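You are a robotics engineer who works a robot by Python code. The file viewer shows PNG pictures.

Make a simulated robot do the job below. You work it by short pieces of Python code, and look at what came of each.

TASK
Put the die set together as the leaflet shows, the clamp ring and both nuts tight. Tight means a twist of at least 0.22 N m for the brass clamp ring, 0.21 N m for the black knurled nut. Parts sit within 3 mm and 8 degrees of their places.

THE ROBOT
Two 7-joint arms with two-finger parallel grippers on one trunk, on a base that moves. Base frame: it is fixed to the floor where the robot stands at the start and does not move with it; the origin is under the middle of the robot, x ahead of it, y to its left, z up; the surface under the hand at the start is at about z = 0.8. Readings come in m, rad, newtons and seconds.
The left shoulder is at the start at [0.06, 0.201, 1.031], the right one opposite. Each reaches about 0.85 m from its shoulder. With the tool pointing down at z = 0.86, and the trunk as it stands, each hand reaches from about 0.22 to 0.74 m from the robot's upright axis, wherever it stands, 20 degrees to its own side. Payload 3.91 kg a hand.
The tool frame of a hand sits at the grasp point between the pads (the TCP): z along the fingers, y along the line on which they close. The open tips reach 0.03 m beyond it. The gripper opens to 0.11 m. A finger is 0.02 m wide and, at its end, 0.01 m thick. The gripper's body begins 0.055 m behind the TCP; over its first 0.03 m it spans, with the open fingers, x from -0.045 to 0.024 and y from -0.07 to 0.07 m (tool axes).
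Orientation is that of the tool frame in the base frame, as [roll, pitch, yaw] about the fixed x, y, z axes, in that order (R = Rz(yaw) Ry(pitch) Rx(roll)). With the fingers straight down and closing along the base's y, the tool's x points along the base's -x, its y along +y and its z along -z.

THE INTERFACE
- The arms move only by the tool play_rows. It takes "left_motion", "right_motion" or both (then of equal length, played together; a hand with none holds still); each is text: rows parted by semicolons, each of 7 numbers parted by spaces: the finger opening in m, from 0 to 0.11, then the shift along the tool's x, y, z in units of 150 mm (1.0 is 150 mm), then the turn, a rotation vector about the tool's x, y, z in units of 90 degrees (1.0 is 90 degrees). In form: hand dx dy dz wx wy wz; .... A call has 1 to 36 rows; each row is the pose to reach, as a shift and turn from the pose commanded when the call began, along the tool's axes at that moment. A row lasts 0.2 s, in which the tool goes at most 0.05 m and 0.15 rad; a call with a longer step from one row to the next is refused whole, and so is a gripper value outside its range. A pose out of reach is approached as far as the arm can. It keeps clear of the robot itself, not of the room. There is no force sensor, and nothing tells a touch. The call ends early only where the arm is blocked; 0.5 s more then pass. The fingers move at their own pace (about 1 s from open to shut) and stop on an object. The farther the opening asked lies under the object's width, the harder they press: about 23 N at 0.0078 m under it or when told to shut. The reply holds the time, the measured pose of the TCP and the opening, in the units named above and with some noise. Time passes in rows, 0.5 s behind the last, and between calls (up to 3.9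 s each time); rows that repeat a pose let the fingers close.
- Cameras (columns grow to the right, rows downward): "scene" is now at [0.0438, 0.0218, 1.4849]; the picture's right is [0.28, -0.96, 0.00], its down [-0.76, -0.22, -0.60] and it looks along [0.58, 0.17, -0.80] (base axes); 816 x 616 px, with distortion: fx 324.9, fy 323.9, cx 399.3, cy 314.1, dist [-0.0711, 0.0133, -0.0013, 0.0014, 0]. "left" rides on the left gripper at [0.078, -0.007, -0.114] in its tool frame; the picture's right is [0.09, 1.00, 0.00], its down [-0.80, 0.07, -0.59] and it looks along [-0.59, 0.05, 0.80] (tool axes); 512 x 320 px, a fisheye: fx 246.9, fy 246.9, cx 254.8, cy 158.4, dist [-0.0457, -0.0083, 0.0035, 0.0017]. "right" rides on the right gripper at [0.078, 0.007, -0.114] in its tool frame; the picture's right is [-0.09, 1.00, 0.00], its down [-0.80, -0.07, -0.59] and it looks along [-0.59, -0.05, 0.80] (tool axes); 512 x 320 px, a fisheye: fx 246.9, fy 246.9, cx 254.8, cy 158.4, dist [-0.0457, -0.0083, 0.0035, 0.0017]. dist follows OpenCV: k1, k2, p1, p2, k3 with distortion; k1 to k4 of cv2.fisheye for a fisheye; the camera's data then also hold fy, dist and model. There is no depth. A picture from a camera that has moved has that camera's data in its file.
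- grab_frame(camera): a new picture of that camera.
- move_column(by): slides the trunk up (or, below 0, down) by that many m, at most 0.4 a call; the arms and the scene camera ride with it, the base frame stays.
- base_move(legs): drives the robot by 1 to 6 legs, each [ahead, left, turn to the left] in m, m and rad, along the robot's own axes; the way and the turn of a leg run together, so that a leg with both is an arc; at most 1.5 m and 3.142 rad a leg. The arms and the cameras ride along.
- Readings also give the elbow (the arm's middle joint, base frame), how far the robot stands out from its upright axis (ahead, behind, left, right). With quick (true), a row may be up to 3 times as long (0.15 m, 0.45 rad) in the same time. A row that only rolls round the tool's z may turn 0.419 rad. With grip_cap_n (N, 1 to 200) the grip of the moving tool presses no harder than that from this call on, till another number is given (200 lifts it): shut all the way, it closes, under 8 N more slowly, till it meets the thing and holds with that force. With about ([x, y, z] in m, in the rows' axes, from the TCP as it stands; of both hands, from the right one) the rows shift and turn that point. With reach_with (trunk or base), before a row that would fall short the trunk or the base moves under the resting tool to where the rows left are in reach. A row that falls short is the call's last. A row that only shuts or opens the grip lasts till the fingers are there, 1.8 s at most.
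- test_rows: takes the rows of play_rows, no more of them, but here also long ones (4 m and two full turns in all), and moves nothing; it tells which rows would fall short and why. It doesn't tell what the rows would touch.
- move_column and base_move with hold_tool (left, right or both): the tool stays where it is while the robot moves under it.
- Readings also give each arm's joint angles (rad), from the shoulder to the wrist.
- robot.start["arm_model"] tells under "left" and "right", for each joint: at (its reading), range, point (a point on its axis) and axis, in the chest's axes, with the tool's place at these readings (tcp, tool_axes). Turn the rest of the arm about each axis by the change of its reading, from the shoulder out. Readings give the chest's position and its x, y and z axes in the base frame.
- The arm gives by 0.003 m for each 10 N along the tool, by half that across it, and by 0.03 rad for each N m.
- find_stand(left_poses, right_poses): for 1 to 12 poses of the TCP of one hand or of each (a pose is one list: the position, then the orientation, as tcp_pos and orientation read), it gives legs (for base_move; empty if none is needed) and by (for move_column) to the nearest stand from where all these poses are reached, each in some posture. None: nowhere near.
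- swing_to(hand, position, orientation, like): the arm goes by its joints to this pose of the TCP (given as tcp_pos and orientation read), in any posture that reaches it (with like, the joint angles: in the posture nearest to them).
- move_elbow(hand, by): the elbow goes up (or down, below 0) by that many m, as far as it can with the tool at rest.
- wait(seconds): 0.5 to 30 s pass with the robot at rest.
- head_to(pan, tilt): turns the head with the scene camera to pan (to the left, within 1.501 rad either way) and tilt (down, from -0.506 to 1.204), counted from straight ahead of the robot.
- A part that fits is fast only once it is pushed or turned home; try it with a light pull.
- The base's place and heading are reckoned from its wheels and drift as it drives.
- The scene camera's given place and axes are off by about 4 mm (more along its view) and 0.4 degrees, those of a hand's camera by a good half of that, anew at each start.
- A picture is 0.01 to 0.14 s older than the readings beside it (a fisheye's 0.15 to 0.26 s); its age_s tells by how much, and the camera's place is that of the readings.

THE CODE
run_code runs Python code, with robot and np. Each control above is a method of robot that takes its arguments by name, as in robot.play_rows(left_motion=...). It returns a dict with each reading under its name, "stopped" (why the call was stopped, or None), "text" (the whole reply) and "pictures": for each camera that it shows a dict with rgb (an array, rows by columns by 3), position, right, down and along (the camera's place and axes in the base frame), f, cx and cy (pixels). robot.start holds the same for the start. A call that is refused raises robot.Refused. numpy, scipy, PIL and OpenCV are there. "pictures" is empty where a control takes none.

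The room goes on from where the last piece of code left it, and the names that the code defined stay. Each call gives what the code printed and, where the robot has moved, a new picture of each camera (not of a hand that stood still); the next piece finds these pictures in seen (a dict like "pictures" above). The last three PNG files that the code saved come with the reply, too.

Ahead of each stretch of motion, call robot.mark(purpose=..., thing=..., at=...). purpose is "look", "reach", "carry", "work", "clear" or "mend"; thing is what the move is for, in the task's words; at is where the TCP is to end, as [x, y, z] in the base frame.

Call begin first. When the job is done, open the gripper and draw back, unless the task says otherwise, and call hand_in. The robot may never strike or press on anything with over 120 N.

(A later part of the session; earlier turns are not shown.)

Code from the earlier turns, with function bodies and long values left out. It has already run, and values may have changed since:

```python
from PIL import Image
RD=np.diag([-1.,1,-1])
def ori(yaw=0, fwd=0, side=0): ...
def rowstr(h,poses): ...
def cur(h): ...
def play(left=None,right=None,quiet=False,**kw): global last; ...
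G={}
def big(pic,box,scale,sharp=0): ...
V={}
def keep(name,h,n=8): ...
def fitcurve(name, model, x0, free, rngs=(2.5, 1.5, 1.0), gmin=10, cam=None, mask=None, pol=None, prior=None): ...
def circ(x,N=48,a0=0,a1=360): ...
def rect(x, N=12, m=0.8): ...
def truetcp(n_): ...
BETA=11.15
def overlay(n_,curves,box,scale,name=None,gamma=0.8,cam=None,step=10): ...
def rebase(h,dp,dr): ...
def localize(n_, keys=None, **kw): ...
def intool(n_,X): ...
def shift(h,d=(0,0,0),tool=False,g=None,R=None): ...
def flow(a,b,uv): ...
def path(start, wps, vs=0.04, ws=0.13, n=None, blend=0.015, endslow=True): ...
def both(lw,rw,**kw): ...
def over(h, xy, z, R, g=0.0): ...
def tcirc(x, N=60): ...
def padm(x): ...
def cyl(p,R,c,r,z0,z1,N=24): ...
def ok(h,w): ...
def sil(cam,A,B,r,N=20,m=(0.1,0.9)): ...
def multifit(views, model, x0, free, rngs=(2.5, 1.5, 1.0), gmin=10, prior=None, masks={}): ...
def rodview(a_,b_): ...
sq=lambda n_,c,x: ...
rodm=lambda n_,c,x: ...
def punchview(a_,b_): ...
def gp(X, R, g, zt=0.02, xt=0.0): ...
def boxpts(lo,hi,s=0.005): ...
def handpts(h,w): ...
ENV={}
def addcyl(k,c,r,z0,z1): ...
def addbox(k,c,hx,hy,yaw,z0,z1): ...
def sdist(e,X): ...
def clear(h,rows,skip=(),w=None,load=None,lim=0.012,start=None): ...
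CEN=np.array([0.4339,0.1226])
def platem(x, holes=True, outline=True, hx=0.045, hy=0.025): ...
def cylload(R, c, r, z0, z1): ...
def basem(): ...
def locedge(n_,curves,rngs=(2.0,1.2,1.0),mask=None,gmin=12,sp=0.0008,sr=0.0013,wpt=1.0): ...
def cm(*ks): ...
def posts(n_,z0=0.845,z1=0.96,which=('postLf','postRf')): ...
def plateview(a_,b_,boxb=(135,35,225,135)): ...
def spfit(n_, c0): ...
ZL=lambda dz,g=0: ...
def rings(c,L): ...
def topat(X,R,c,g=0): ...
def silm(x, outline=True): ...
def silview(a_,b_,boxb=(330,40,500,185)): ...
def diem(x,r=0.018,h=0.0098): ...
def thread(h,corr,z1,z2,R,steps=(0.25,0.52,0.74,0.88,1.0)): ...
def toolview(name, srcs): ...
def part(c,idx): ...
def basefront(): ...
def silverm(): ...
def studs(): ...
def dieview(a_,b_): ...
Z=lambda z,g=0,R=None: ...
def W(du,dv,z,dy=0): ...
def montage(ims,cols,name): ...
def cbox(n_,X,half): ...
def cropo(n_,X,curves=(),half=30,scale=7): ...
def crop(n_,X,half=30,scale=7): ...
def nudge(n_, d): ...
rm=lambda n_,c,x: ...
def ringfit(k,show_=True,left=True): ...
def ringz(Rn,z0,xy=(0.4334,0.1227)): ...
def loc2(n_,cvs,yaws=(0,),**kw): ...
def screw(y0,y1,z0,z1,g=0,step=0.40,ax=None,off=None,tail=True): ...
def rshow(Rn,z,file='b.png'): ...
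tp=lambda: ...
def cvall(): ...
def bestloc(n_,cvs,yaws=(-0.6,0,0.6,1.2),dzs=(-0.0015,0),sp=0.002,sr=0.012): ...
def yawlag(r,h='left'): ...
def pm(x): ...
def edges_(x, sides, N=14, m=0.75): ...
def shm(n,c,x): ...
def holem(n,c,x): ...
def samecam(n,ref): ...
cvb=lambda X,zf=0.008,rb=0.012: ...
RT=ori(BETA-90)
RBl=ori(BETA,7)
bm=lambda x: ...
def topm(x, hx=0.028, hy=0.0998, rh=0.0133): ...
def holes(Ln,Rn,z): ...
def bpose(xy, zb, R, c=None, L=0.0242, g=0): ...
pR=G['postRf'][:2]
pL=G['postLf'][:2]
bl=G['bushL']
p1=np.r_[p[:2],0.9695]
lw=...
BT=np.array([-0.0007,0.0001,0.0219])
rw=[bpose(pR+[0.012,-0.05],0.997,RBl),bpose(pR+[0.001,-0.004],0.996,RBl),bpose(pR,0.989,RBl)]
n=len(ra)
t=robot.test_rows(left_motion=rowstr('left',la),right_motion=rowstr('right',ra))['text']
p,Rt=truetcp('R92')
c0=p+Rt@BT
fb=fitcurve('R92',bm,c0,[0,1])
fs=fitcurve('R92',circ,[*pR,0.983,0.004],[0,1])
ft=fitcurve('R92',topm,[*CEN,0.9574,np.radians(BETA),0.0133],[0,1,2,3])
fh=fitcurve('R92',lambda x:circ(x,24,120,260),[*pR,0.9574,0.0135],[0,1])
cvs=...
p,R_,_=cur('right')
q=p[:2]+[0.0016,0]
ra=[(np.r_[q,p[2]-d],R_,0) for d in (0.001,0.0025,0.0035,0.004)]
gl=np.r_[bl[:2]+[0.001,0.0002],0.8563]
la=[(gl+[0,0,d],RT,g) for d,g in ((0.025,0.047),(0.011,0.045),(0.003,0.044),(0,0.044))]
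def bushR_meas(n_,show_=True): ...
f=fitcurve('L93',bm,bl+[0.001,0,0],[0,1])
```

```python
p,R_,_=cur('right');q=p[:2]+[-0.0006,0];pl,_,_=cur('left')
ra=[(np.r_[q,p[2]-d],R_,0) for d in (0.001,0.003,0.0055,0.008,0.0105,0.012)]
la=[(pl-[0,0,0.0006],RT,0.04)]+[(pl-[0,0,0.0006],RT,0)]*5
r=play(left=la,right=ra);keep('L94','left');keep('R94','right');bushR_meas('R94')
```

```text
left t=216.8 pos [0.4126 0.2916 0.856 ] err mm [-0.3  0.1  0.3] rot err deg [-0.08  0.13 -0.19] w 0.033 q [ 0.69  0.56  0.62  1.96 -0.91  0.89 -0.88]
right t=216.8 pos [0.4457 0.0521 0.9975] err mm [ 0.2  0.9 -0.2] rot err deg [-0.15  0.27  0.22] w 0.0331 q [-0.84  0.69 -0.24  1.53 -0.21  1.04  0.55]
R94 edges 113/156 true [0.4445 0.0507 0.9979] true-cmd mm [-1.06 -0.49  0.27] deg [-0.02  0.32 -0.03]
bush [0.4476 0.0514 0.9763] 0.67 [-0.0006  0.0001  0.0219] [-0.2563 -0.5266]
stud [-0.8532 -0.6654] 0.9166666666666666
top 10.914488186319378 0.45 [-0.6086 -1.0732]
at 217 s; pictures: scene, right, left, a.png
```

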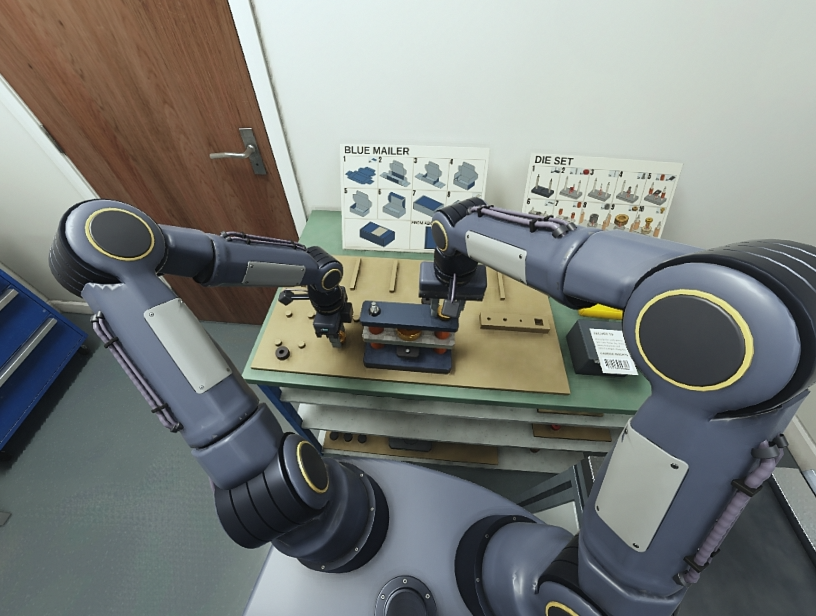

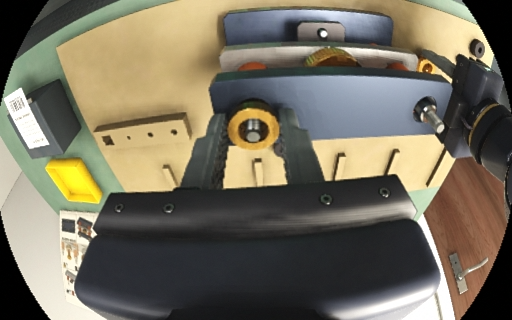

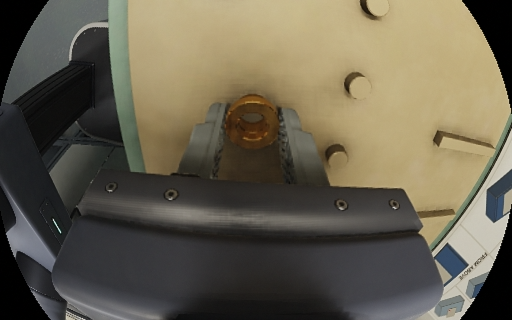

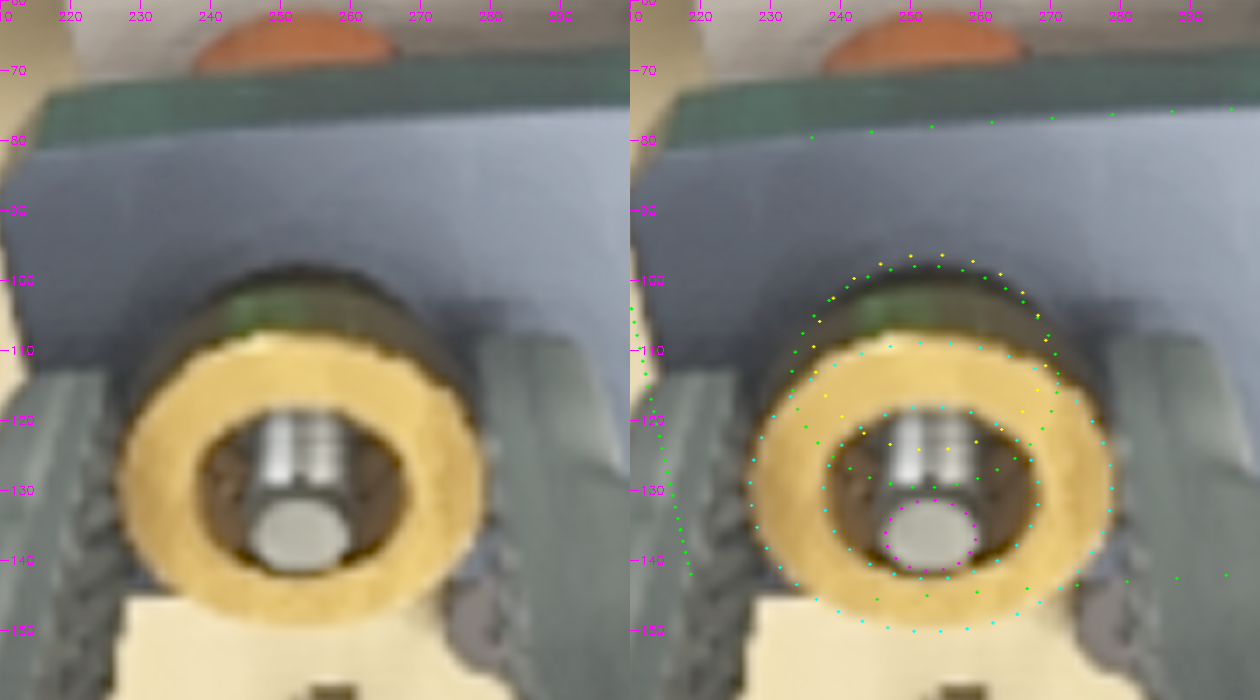

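```python
p,R_,_=cur('right');q=p[:2]+[-0.0002,0];pl,_,_=cur('left');ENV.pop('bushL')
ra=[(np.r_[q,p[2]-d],R_,0) for d in (0.002,0.005,0.008,0.0105,0.0125,0.014,0.0145,0.0145)]
la=path(cur('left'),[(pl+[0,0.002,0.06],RT,0),(np.array([0.408,0.305,1.03]),RT,0)],n=len(ra))
clear('left',la,w=0.033,load=cylload(RD,[0,0,0.0215],0.0165,-0.0242,0),skip=('board',))
t=robot.test_rows(left_motion=rowstr('left',la),right_motion=rowstr('right',ra))['text'];assert 'every row' in t,t
r=play(left=la,right=ra);keep('L95','left');keep('R95','right');bushR_meas('R95')
localize('L95',[]);p,Rt=truetcp('L95');f=fitcurve('L95',bm,p+Rt@np.array([0,0,0.0212]),[0,1]);print('bushL',f['x'],f['inl'],intool('L95',f['x'][:3]))
Image.fromarray(np.hstack([big(V[k],(210,80,295,160),8,0.5) for k in ('L93','L95')])).save('b.png')
```

```text
left clearances: {}
left t=218.8 pos [0.4086 0.3051 1.0315] err mm [0.6 0.1 1.5] rot err deg [-0.08  0.13 -0.19] w 0.033 q [ 0.77  0.22  0.81  1.75 -0.53  1.29 -1.18]
right t=218.8 pos [0.4451 0.051  0.9907] err mm [-0.2 -0.2  7.5] rot err deg [-0.06  0.17  0.23] w 0.0331 q [-0.83  0.7  -0.24  1.54 -0.21  1.02  0.55]
R95 edges 110/156 true [0.4449 0.0507 0.989 ] true-cmd mm [-0.49 -0.54  5.89] deg [0.01 0.43 0.07]
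bush [0.4479 0.0514 0.9674] 0.72 [-0.0006  0.0001  0.0219] [ 0.0676 -0.5131]
stud [-0.2488 -0.5809] 0.6041666666666666
top 11.132431533823006 0.4 [-0.2374 -0.9833]
no features
L95 true [0.4083 0.305  1.0311] true-cmd mm [0.27 0.01 1.1 ] deg [-0.05  0.11 -0.13]
bushL [0.4084 0.3045 1.0099] 0.609375 [-0.0005  0.0001  0.0212]
at 219 s; pictures: scene, right, left, a.png, b.png
```

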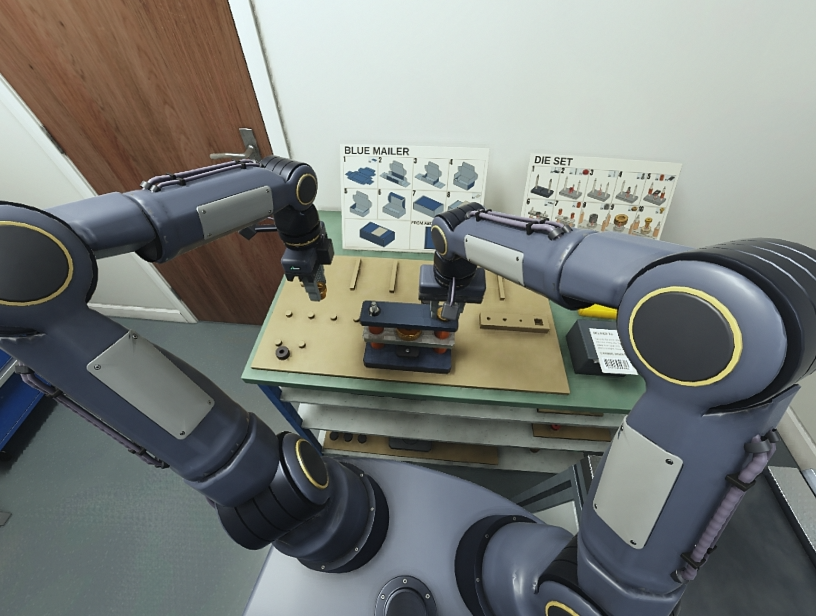

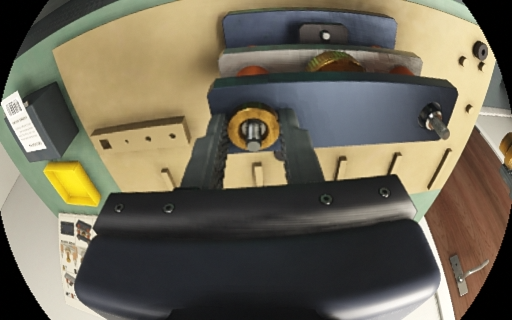

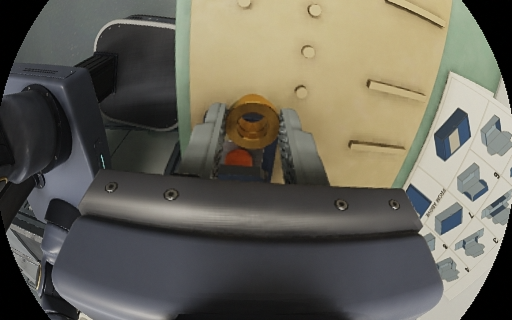

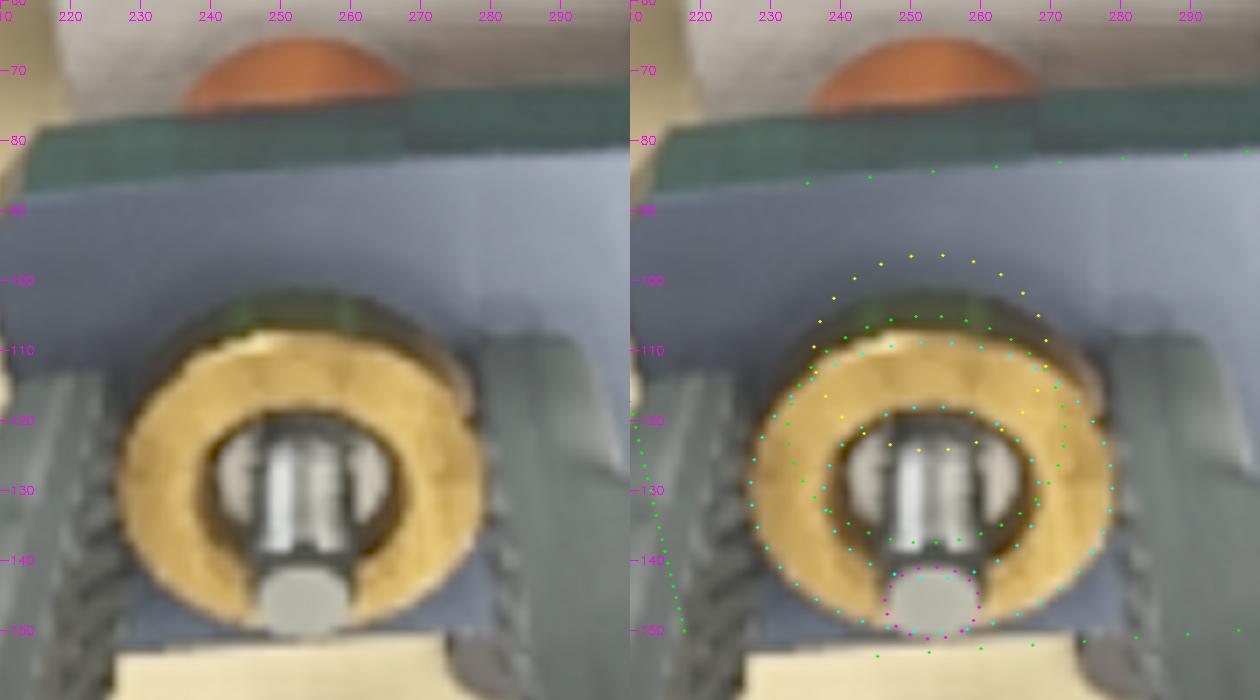

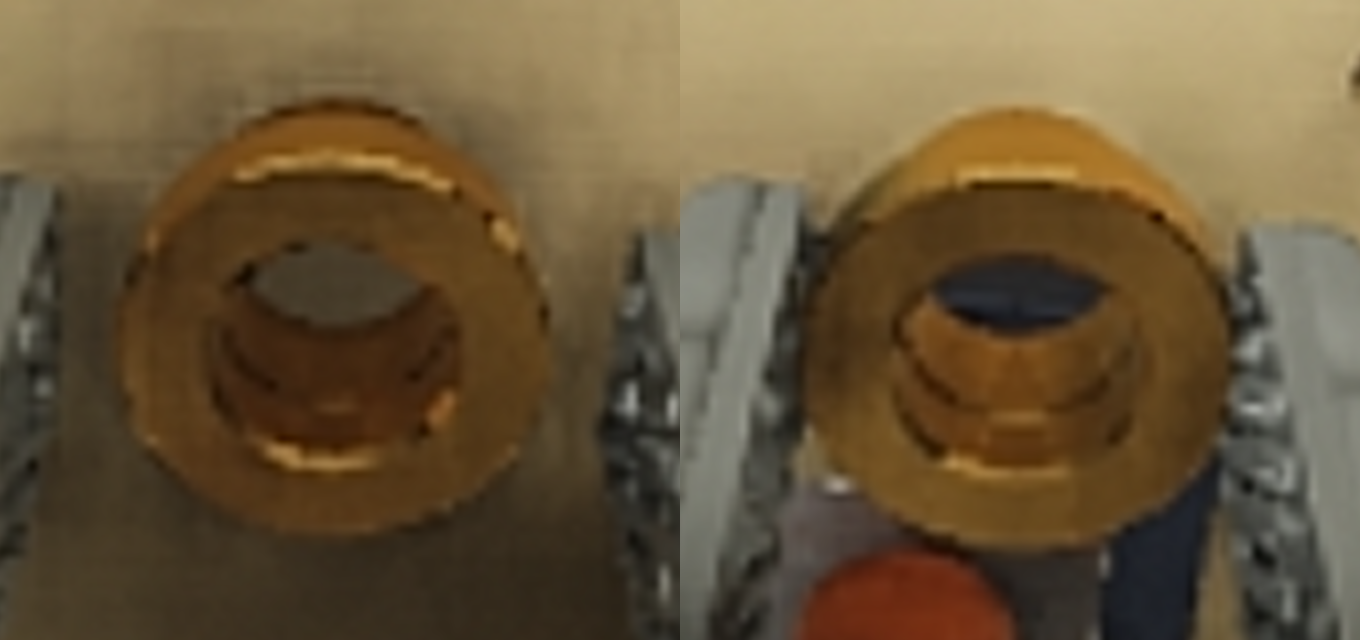

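```python
addcyl('bR',pR,0.0165,0.958,0.9674)
BL=np.array([-0.0005,0.0001,0.0212]);nR=G['nutR'];R101=ori(BETA+90)
p,R_,_=cur('right');p1=p+[0,0,0.0052]
rw=[(p1+[0,0,0.032],ori(BETA+3,6),0.046),(np.array([0.53,0.062,1.02]),ori(45,2),0.046),(np.array([0.585,0.10,0.96]),ori(80),0.046),(np.r_[nR[:2],0.91],ori(97),0.046),(np.r_[nR[:2],0.882],R101,0.046)]
ra=path((p1,R_,0.046),rw,vs=0.04,ws=0.135,blend=0.014)
lw=[bpose(pL+[-0.006,0.05],0.997,RT,BL),bpose(pL+[-0.0005,0.004],0.996,RT,BL),bpose(pL,0.989,RT,BL)]
la=path(cur('left'),lw,vs=0.025,blend=0.008)+[bpose(pL,z,RT,BL) for z in (0.985,0.977,0.970,0.968,0.9678)]
la=[cur('left')]*(len(ra)-len(la))+la
print(len(ra),len(la),[round(float(np.linalg.norm((a[0]-c[0])[:2])),2) for a,c in zip(la,ra)])
clear('right',ra+[(np.r_[nR[:2],0.8435],R101,0.042)],start=(p1,R_,0.046),lim=0.02);clear('left',la,w=0.033,load=cylload(RT,BL,0.012,-0.0242,0),skip=[('postLs','load')])
t=robot.test_rows(left_motion=rowstr('left',la+[la[-1]]),right_motion=rowstr('right',ra+[(np.r_[nR[:2],0.8435],R101,0.042)]))['text'];print(t);assert 'every row' in t
robot.mark(purpose='clear',thing='right bushing',at=[float(p[0]),float(p[1]),1.02])
play(right=[(p1,R_,0),(p1,R_,0.046)])
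robot.mark(purpose='carry',thing='bushing for the left post (right hand reaches for a nut)',at=[float(pL[0]),float(pL[1]),0.9885])
r=play(left=la,right=ra);keep('L96','left');keep('R96','right');keep('S96','scene')
```

```text
14 14 [0.26, 0.26, 0.25, 0.23, 0.22, 0.21, 0.19, 0.18, 0.18, 0.19, 0.19, 0.19, 0.19, 0.19]
right clearances: {('postR', 'finger'): (np.float64(16.0), [0.445, 0.051, 0.993]), ('postRs', 'finger'): (np.float64(17.4), [0.457, 0.053, 1.017]), ('topP', 'finger'): (np.float64(4.8), [0.445, 0.051, 0.993]), ('bR', 'finger'): (np.float64(7.3), [0.445, 0.051, 0.993]), ('nutR', 'finger'): (np.float64(7.1), [0.593, 0.114, 0.844]), ('board', 'finger'): (np.float64(1.5), [0.593, 0.114, 0.844])}
left clearances: {('postL', 'load'): (np.float64(3.6), [0.42, 0.194, 1.013]), ('topP', 'load'): (np.float64(10.3), [0.42, 0.194, 1.013])}
every row is in reach
right t=219.7 pos [0.4446 0.0514 0.9907] err mm [-0.7  0.2  2.3] rot err deg [-0.06  0.17  0.23] w 0.0455 q [-0.84  0.7  -0.24  1.54 -0.21  1.02  0.55]
left t=223.3 pos [0.42   0.1941 1.0135] err mm [0.2 0.4 0.3] rot err deg [-0.08  0.13 -0.19] w 0.033 q [ 0.48  0.38  0.86  1.8  -0.64  1.29 -0.78]
right t=223.3 pos [0.5928 0.1155 0.881 ] err mm [-0.3  1.4 -1. ] rot err deg [-0.23 -0.01 -0.1 ] w 0.0459 q [-0.52  1.37  0.08  0.61 -0.39  1.36 -1.11]
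at 223 s; pictures: scene, right, left
```

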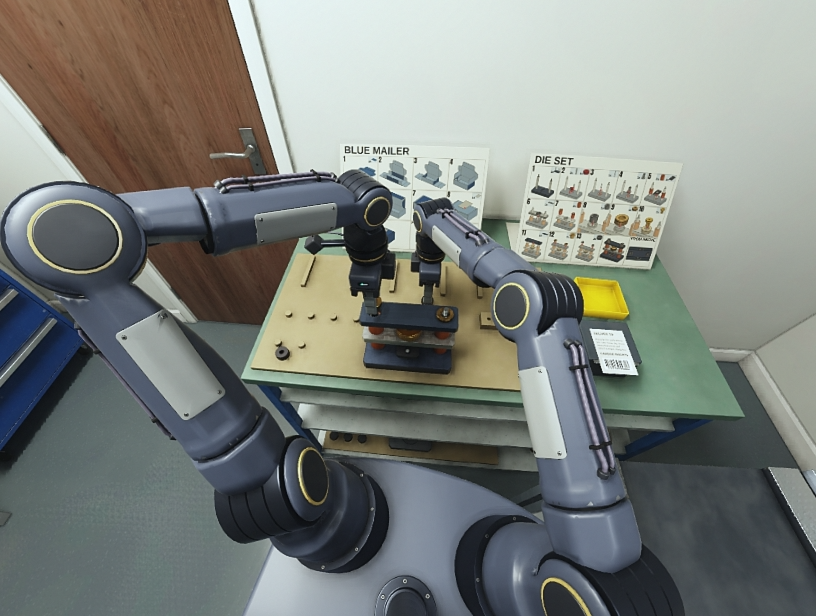

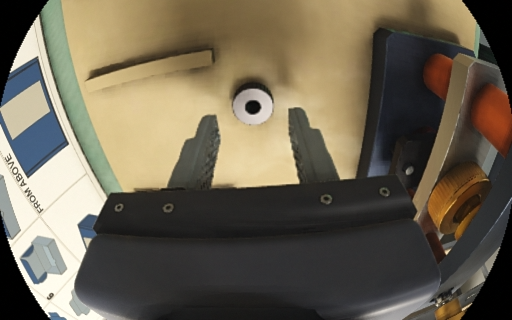

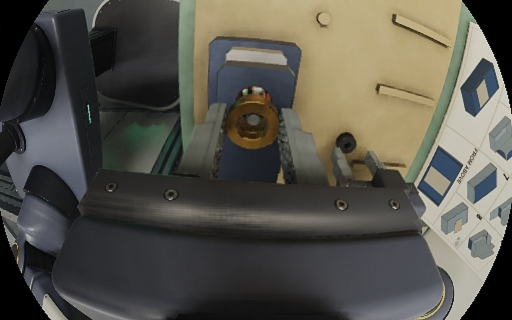

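```python
def bushL_meas(n_):
    bestloc(n_,[basem(),circ([*G['postLf'][:2],0.983,0.004],24),rect([*CEN,0.958,0.028,0.0998,np.radians(BETA)],30,0.7),silverm()]+cm('nutR'),yaws=(0,),sr=0.003)
    p,Rt=truetcp(n_);c0=p+Rt@BL
    fb=fitcurve(n_,bm,c0,[0,1],gmin=6);print('bush',fb['x'],round(fb['inl'],2),intool(n_,fb['x'][:3]),(fb['x'][:2]-pL)*1e3)
    fs=fitcurve(n_,circ,[*pL,0.983,0.004],[0,1],gmin=5);print('stud',(fs['x'][:2]-pL)*1e3,fs['inl'])
    fh=fitcurve(n_,lambda x:circ(x,24,35,165),[*pL,0.958,0.0134],[0,1]);
    if fh: print('hole',(fh['x'][:2]-pL)*1e3,fh['inl'])
    cvs=[bm(fb['x'])[0],circ(fs['x'],16)[0],topm([*CEN,0.958,np.radians(BETA)])[0],circ([*fb['x'][:2],fb['x'][2]-0.0242,0.012],24)[0],basem()[0]]
    Image.fromarray(np.hstack([overlay(n_,[],(200,30,310,160),6,gamma=0.6),overlay(n_,cvs,(200,30,310,160),6,gamma=0.6)])).save('a.png')
bushL_meas('L96')
localize('R96',[]);nm=lambda x:tuple(np.concatenate(a) for a in zip(circ([x[0],x[1],x[2],0.015],36),circ([x[0],x[1],x[2],0.0058],18)))
f=fitcurve('R96',nm,nR,[0,1]);print('nut',f['x'],f['inl'],intool('R96',f['x'][:3]))
f2=fitcurve('R96',circ,[*f['x'],0.0058],[0,1,3]);print(f2['x']);f2=fitcurve('R96',circ,[*f['x'],0.015],[0,1,3]);print(f2['x'])
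overlay('R96',[nm(f['x'])[0]],(215,70,295,140),9,'b.png',gamma=0.6);
```

```text
L96 edges 155/480 true [0.4192 0.1934 1.0134] true-cmd mm [-0.57 -0.35  0.16] deg [-0.09 -0.09 -0.13]
bush [0.4195 0.1928 0.9922] 0.64 [-0.0005  0.0001  0.0212] [-0.5093 -0.3983]
stud [ 0.0541 -0.0679] 1.0
hole [-0.4857  0.6404] 0.5833333333333334
no features
R96 true [0.5931 0.116  0.8807] true-cmd mm [ 0.03  1.83 -1.3 ] deg [-0.29 -0.08 -0.09]
nut [0.5937 0.1144 0.8257] 0.7592592592592593 [ 0.0014 -0.0003  0.0551]
[0.5938 0.1147 0.8257 0.006 ]
[0.5937 0.1143 0.8257 0.015 ]
at 223 s; pictures: a.png, b.png
```

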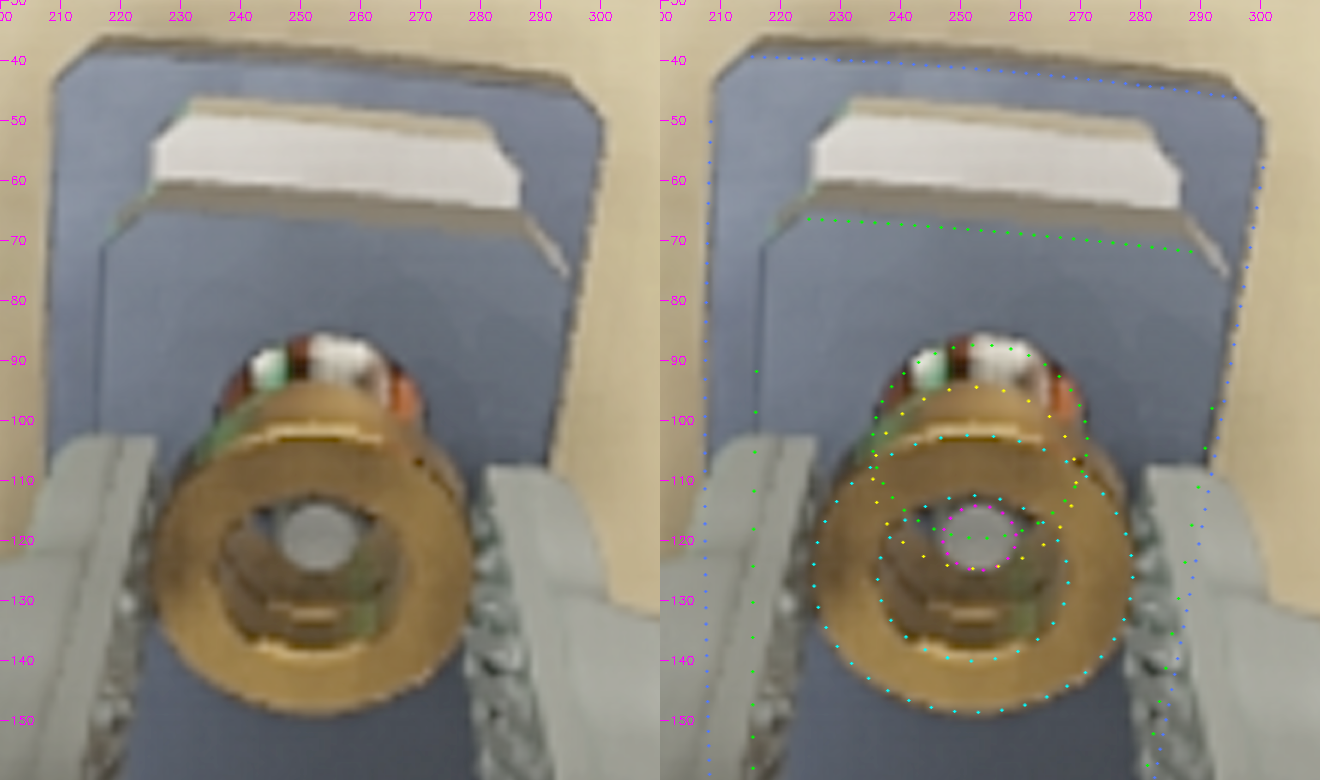

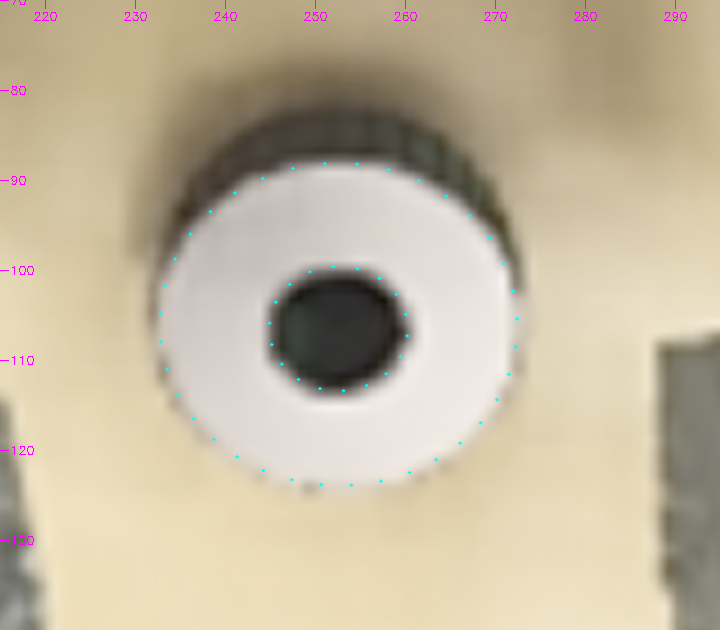

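```python
p,R_,_=cur('left');q=p[:2]+[0.0003,0.0007]
la=[(np.r_[q,p[2]-d],R_,0) for d in (0.0015,0.0045,0.008,0.0115,0.0145,0.0165)]
gn=np.array([0.5935,0.1137,0.8445])
ra=[(gn+[0,0,d],R101,g) for d,g in ((0.032,0.045),(0.021,0.044),(0.011,0.042),(0.004,0.041),(0.001,0.04),(0,0.04))]
r=play(left=la,right=ra);keep('L97','left');keep('R97','right');bushL_meas('L97')
localize('R97',[]);f=fitcurve('R97',nm,[0.5937,0.1144,0.8257],[0,1]);print('nut',f['x'],f['inl'],intool('R97',f['x'][:3]))
f2=fitcurve('R97',nm,[0.5937,0.1144,0.8257],[0,1,2]);print('nut',f2['x'],f2['inl'],intool('R97',f2['x'][:3]))
overlay('R97',[nm(f['x'])[0]],(205,85,305,170),7,'b.png',gamma=0.6);
```

```text
left t=224.9 pos [0.4216 0.1943 0.9981] err mm [ 1.5 -0.1  1.4] rot err deg [-0.19  0.06 -0.14] w 0.033 q [ 0.48  0.4   0.84  1.83 -0.66  1.25 -0.76]
right t=224.9 pos [0.5948 0.1137 0.8443] err mm [ 1.3  0.  -0.2] rot err deg [-0.08  0.13 -0.1 ] w 0.041 q [-0.5   1.42  0.08  0.62 -0.39  1.3  -1.11]
L97 edges 142/480 true [0.42   0.1929 0.9968] true-cmd mm [-0.04 -1.56  0.06] deg [-0.03 -0.17 -0.08]
bush [0.4203 0.1923 0.9756] 0.66 [-0.0005  0.      0.0212] [ 0.2744 -0.8992]
stud [ 0.1796 -0.0673] 0.8958333333333334
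hole [-0.0593  1.1075] 0.625
no features
R97 true [0.5948 0.1143 0.8433] true-cmd mm [ 1.29  0.64 -1.21] deg [-0.13  0.18 -0.04]
nut [0.5944 0.1142 0.8257] 0.5555555555555556 [-0.      0.0003  0.0176]
nut [0.5946 0.1131 0.8279] 0.6296296296296297 [0.0011 0.0004 0.0154]
at 225 s; pictures: scene, right, left, a.png, b.png
```

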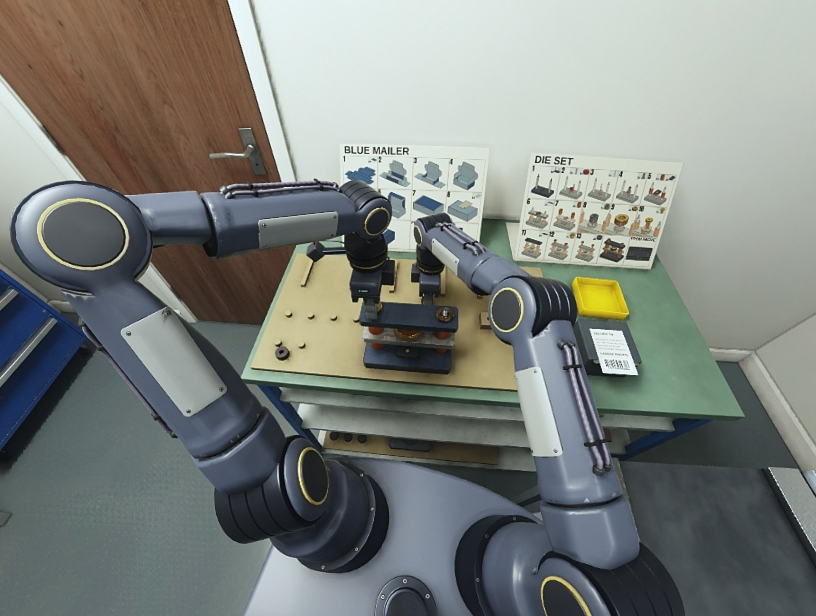

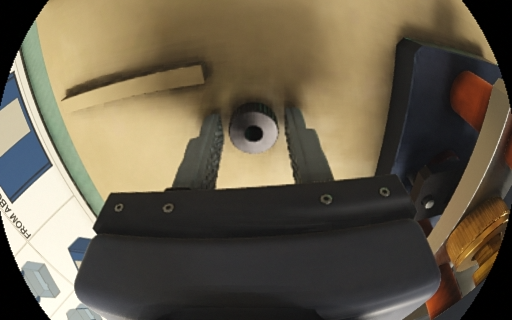

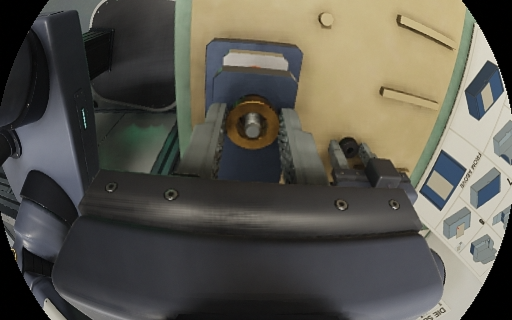

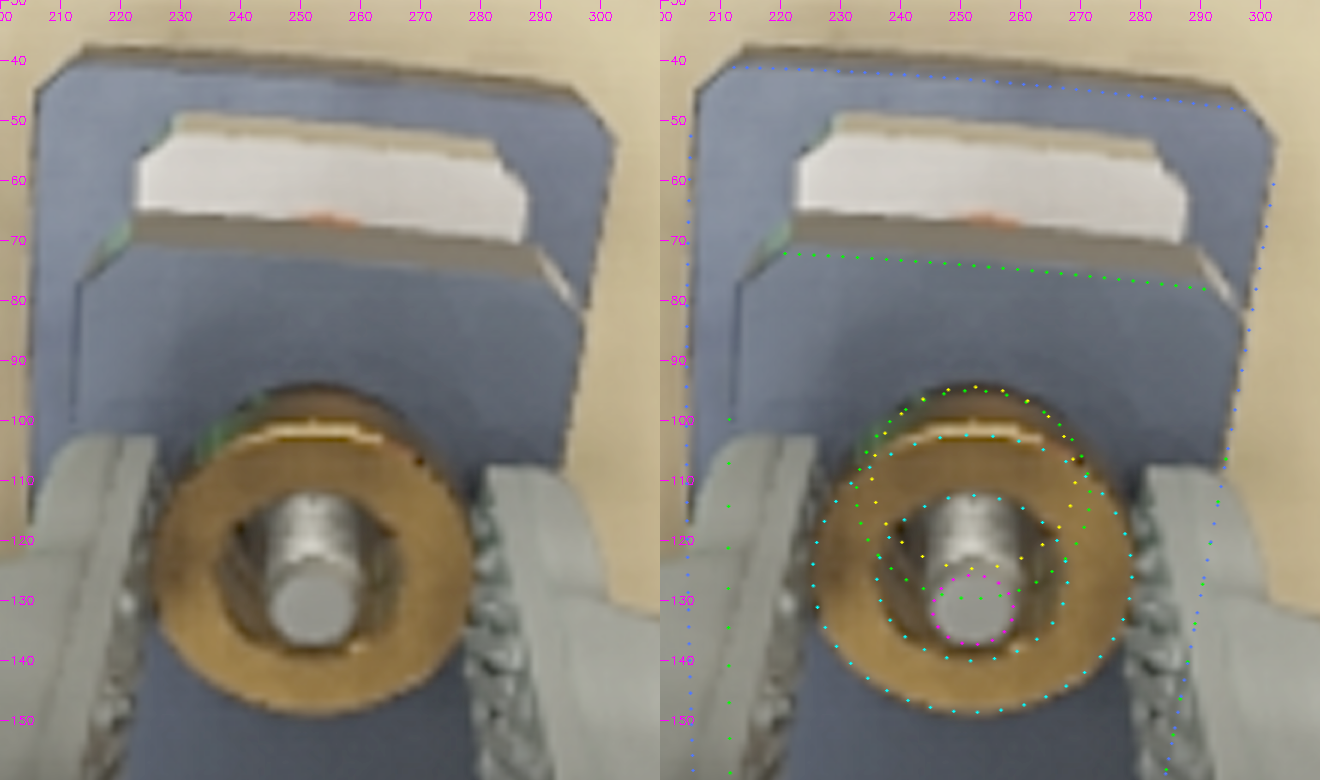

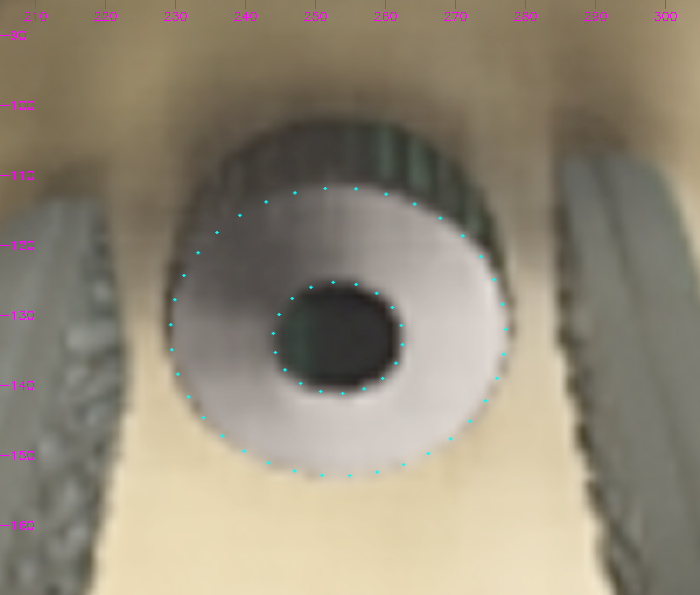

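```python
p,R_,_=cur('left');q=p[:2]+[0,0.0003];pr,_,_=cur('right')
la=[(np.r_[q,p[2]-d],R_,0) for d in (0.002,0.005,0.008,0.0105,0.0125,0.0135)]
r=play(left=la,right=[(pr,R101,0)]*6);keep('L98','left');keep('R98','right');bushL_meas('L98')
localize('R98',[]);p,Rt=truetcp('R98');f=fitcurve('R98',nm,p+Rt@np.array([0,0,0.0176]),[0,1]);print('nut',f['x'],f['inl'],intool('R98',f['x'][:3]))
overlay('R98',[nm(f['x'])[0]],(205,85,305,170),7,'b.png',gamma=0.6);
```

```text
left t=226.1 pos [0.4215 0.1937 0.9886] err mm [ 1.4 -1.   5.4] rot err deg [-0.05 -0.04 -0.25] w 0.033 q [ 0.48  0.41  0.83  1.84 -0.68  1.23 -0.75]
right t=226.1 pos [0.5936 0.1144 0.8443] err mm [ 0.1  0.7 -0.2] rot err deg [-0.11  0.25 -0.1 ] w 0.0303 q [-0.5   1.42  0.07  0.63 -0.39  1.3  -1.11]
L98 edges 136/480 true [0.4198 0.193  0.9871] true-cmd mm [-0.31 -1.67  3.87] deg [ 0.09 -0.2  -0.17]
bush [0.4201 0.1927 0.9659] 0.62 [-0.0005  0.0002  0.0212] [ 0.1009 -0.5868]
stud [ 0.0851 -0.1593] 0.875
hole [-1.197   0.1255] 0.4583333333333333
no features
R98 true [0.5941 0.114  0.8443] true-cmd mm [ 0.58  0.27 -0.22] deg [-0.16  0.26 -0.07]
nut [0.5939 0.1136 0.8267] 0.5185185185185185 [0.0003 0.0002 0.0176]
at 226 s; pictures: scene, right, left, a.png, b.png
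```

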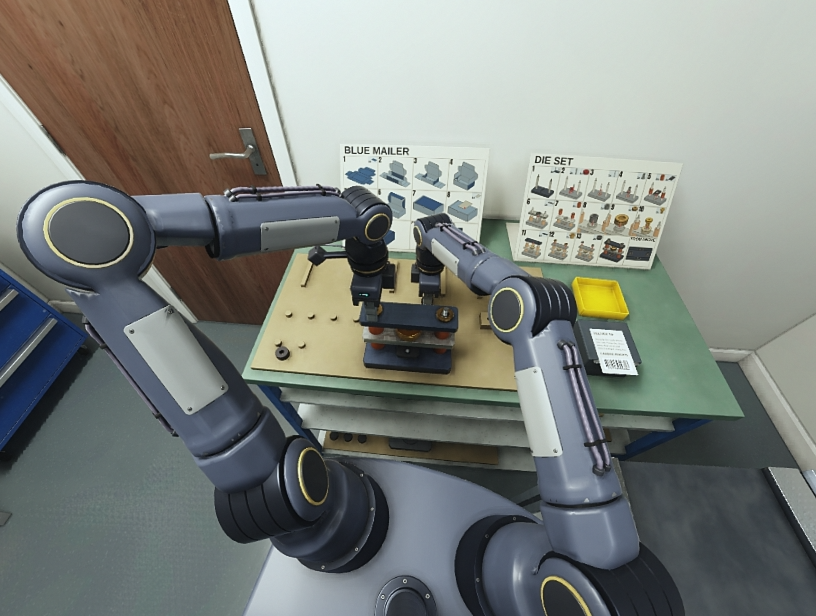

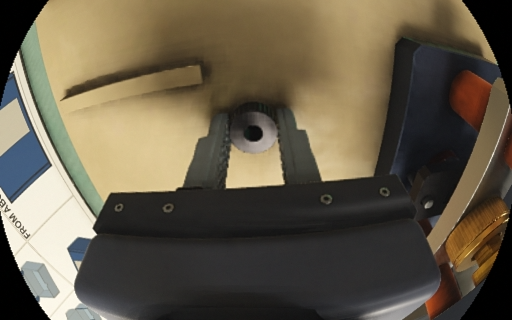

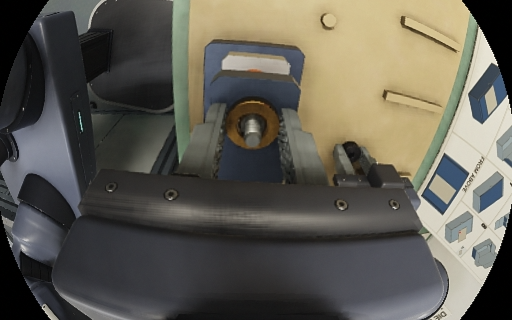

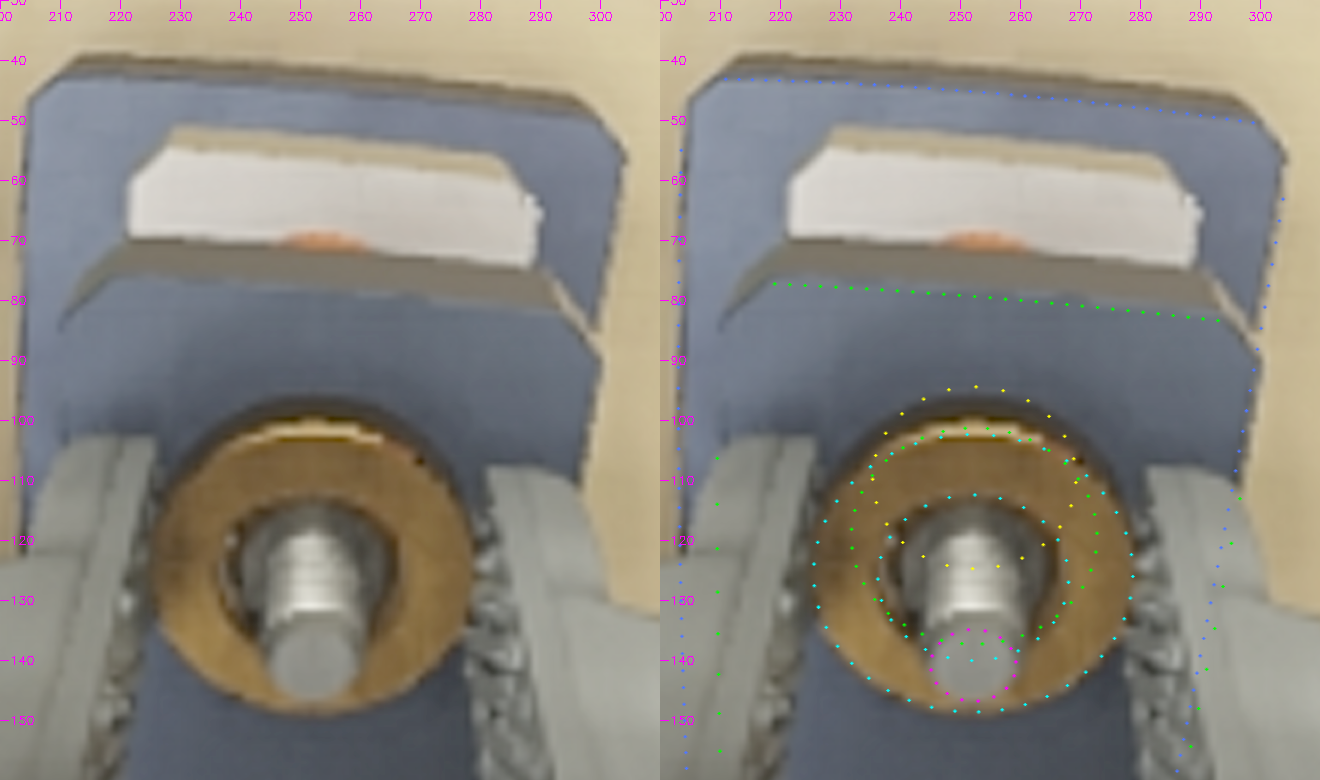

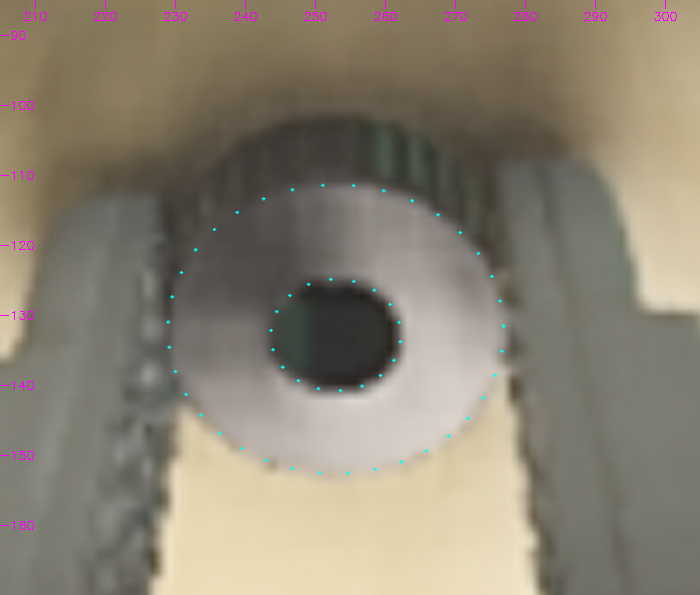

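```python
addcyl('bL',pL,0.0165,0.958,0.9665);ENV.pop('nutR')
addcyl('peg4',(0.364,0.436),0.008,0.812,0.83);addcyl('peg5',(0.376,0.377),0.008,0.812,0.83)
NR=np.array([0.0004,0.0002,0.0174]);NH=0.0147;nL=G['nutL'];R20=ori(20);R200=ori(200)
def npose(xy,zb,R,c,g=0): return topat([xy[0],xy[1],zb+NH],R,c,g)
p,R_,_=cur('left');p1=p+[0,0,0.004];pr,_,_=cur('right')
lw=[(p1+[0,0,0.033],ori(-76),0.046),(np.array([0.39,0.29,1.025]),ori(-45),0.046),(np.array([0.345,0.39,0.96]),ori(-2),0.046),(np.r_[nL[:2],0.91],ori(16),0.046),(np.r_[nL[:2],0.882],R20,0.046)]
rw=[(pr+[0,0,0.035],ori(104),0),(np.array([0.56,0.09,0.985]),ori(135),0),(np.array([0.50,0.065,1.035]),ori(168),0),npose(pR+[0.004,0.001],1.0,ori(196),NR),npose(pR,0.9895,R200,NR)]
la=path((p1,R_,0.046),lw,vs=0.04,ws=0.135,blend=0.014);ra=path(cur('right'),rw,vs=0.04,ws=0.135,blend=0.012);n=max(len(la),len(ra))
la=path((p1,R_,0.046),lw,vs=0.04,ws=0.135,blend=0.014,n=n);ra=path(cur('right'),rw,vs=0.04,ws=0.135,blend=0.012,n=n);ra[-1]=npose(pR,0.9898,R200,NR);ra+=[npose(pR,0.9895,R200,NR)];la+=[la[-1]]
print(n,[round(float(np.linalg.norm((a[0]-c[0])[:2])),2) for a,c in zip(la,ra)])
clear('left',la+[(np.r_[nL[:2],0.8445],R20,0.04)],start=(p1,R_,0.046),lim=0.015);clear('right',ra,w=0.03,load=cylload(RD,NR,0.015,-NH,0),skip=('board',))
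t=robot.test_rows(left_motion=rowstr('left',la+[(np.r_[nL[:2],0.8445],R20,0.04)]),right_motion=rowstr('right',ra+[ra[-1]]))['text'];print(t);assert 'every row' in t
robot.mark(purpose='clear',thing='left bushing',at=[float(p[0]),float(p[1]),1.02])
play(left=[(p1,R_,0),(p1,R_,0.046)])
robot.mark(purpose='carry',thing='black knurled nut for the right post (left hand reaches for the other)',at=[float(pR[0]),float(pR[1]),1.005])
r=play(left=la,right=ra);keep('L99','left');keep('R99','right');keep('S99','scene');print({k:v for k,v in r.items() if 'allow' in k})
```

```text
15 [0.19, 0.2, 0.22, 0.24, 0.26, 0.27, 0.29, 0.31, 0.32, 0.34, 0.36, 0.36, 0.37, 0.37, 0.37, 0.37]
left clearances: {('topP', 'finger'): (np.float64(4.8), [0.42, 0.195, 0.992]), ('bL', 'finger'): (np.float64(7.1), [0.42, 0.195, 0.992]), ('peg5', 'finger'): (np.float64(10.0), [0.338, 0.409, 0.861]), ('nutL', 'finger'): (np.float64(6.1), [0.338, 0.409, 0.844]), ('board', 'finger'): (np.float64(2.5), [0.338, 0.409, 0.844])}
right clearances: {('postRs', 'load'): (np.float64(11.6), [0.447, 0.052, 1.022])}
every row is in reach
left t=227.0 pos [0.4213 0.1955 0.9878] err mm [1.2 0.8 0.6] rot err deg [-0.05 -0.04 -0.25] w 0.046 q [ 0.48  0.41  0.83  1.84 -0.68  1.23 -0.75]
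left t=231.1 pos [0.3381 0.408  0.8829] err mm [ 0.2 -0.6  0.9] rot err deg [-0.14 -0.05 -0.2 ] w 0.046 q [ 0.91  0.28  0.4   2.01 -0.6   0.78  0.24]
right t=231.1 pos [0.4473 0.0528 1.0208] err mm [-0.1  0.8 -0.8] rot err deg [-0.18  0.06  0.05] w 0.0303 q [-0.4   0.76  0.44  1.38 -0.56  1.36 -2.52]
{"left joints allow a turn about the tool's z of": [3.665, -2.967], "right joints allow a turn about the tool's z of": [6.283, -0.524]}
at 231 s; pictures: scene, right, left
```

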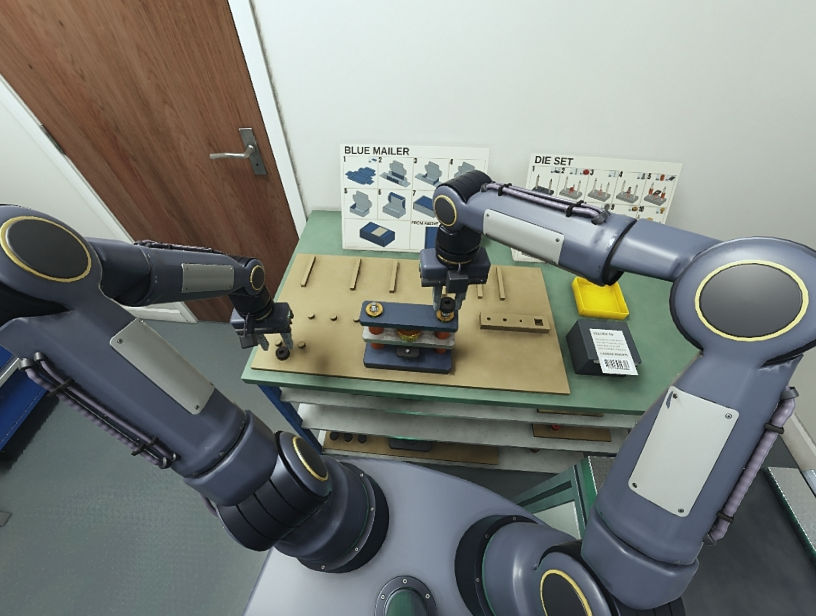

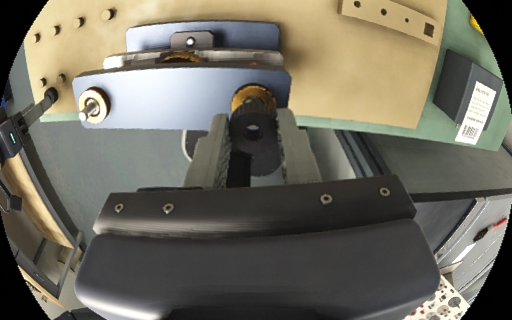

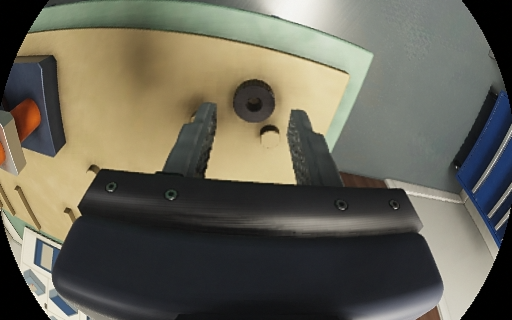

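```python
def cvtop(): return [basem(),rect([*CEN,0.9578,0.028,0.0998,np.radians(BETA)],30,0.8),circ([*pL,0.983,0.004],24),circ([*pR,0.983,0.004],24),circ([*pL,0.9665,0.0166],32),circ([*pR,0.9667,0.0166],32),circ([*G['dowF'][:2],0.87,0.0035],12),circ([*G['dowN'][:2],0.87,0.0035],12)]
bestloc('R99',cvtop(),yaws=(0,-0.4),sr=0.004)
p,Rt=truetcp('R99');c0=p+Rt@NR;print('nut top by grip',c0,(c0[:2]-pR)*1e3)
f=fitcurve('R99',nm,c0,[0,1],gmin=4,rngs=(1.5,1));print('nut',f['x'],f['inl'],intool('R99',f['x'][:3]),(f['x'][:2]-pR)*1e3)
cvs=[nm(c0)[0],circ([c0[0],c0[1],c0[2]-NH,0.015],32)[0],circ([*pR,0.983,0.004],16)[0],circ([*pR,0.9667,0.0166],32)[0],cvtop()[1][0]]
Image.fromarray(np.hstack([overlay('R99',[],(210,60,300,160),8,gamma=0.5),overlay('R99',cvs,(210,60,300,160),8,gamma=0.5)])).save('a.png')
overlay('R99',[c[0] for c in cvtop()],(60,10,310,150),5.5,'b.png')
localize('L99',[]);f=fitcurve('L99',nm,nL,[0,1]);print('nutL',f['x'],f['inl'],intool('L99',f['x'][:3]))
im=overlay('L99',[nm(f['x'])[0]],(180,65,320,160),5,gamma=0.6);im2=overlay('S99',[],(425,280,470,325),475/45,gamma=0.6);Image.fromarray(np.hstack([im[:470],im2[:470]])).save('c.png')
```

```text
R99 edges 177/416 true [0.4469 0.0514 1.0212] true-cmd mm [-0.49 -0.6  -0.38] deg [-0.09 -0.19  0.  ]
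nut top by grip [0.4474 0.0513 1.0038] [-0.4293 -0.6272]
nut [0.4471 0.051  1.0038] 0.5 [0.     0.0004 0.0174] [-0.691  -0.9544]
no features
L99 true [0.3381 0.4081 0.8829] true-cmd mm [ 0.21 -0.53  0.91] deg [-0.12 -0.01 -0.21]
nutL [0.3388 0.41   0.8257] 0.4444444444444444 [-0.0014  0.0017  0.0572]
at 231 s; pictures: a.png, b.png, c.png
```

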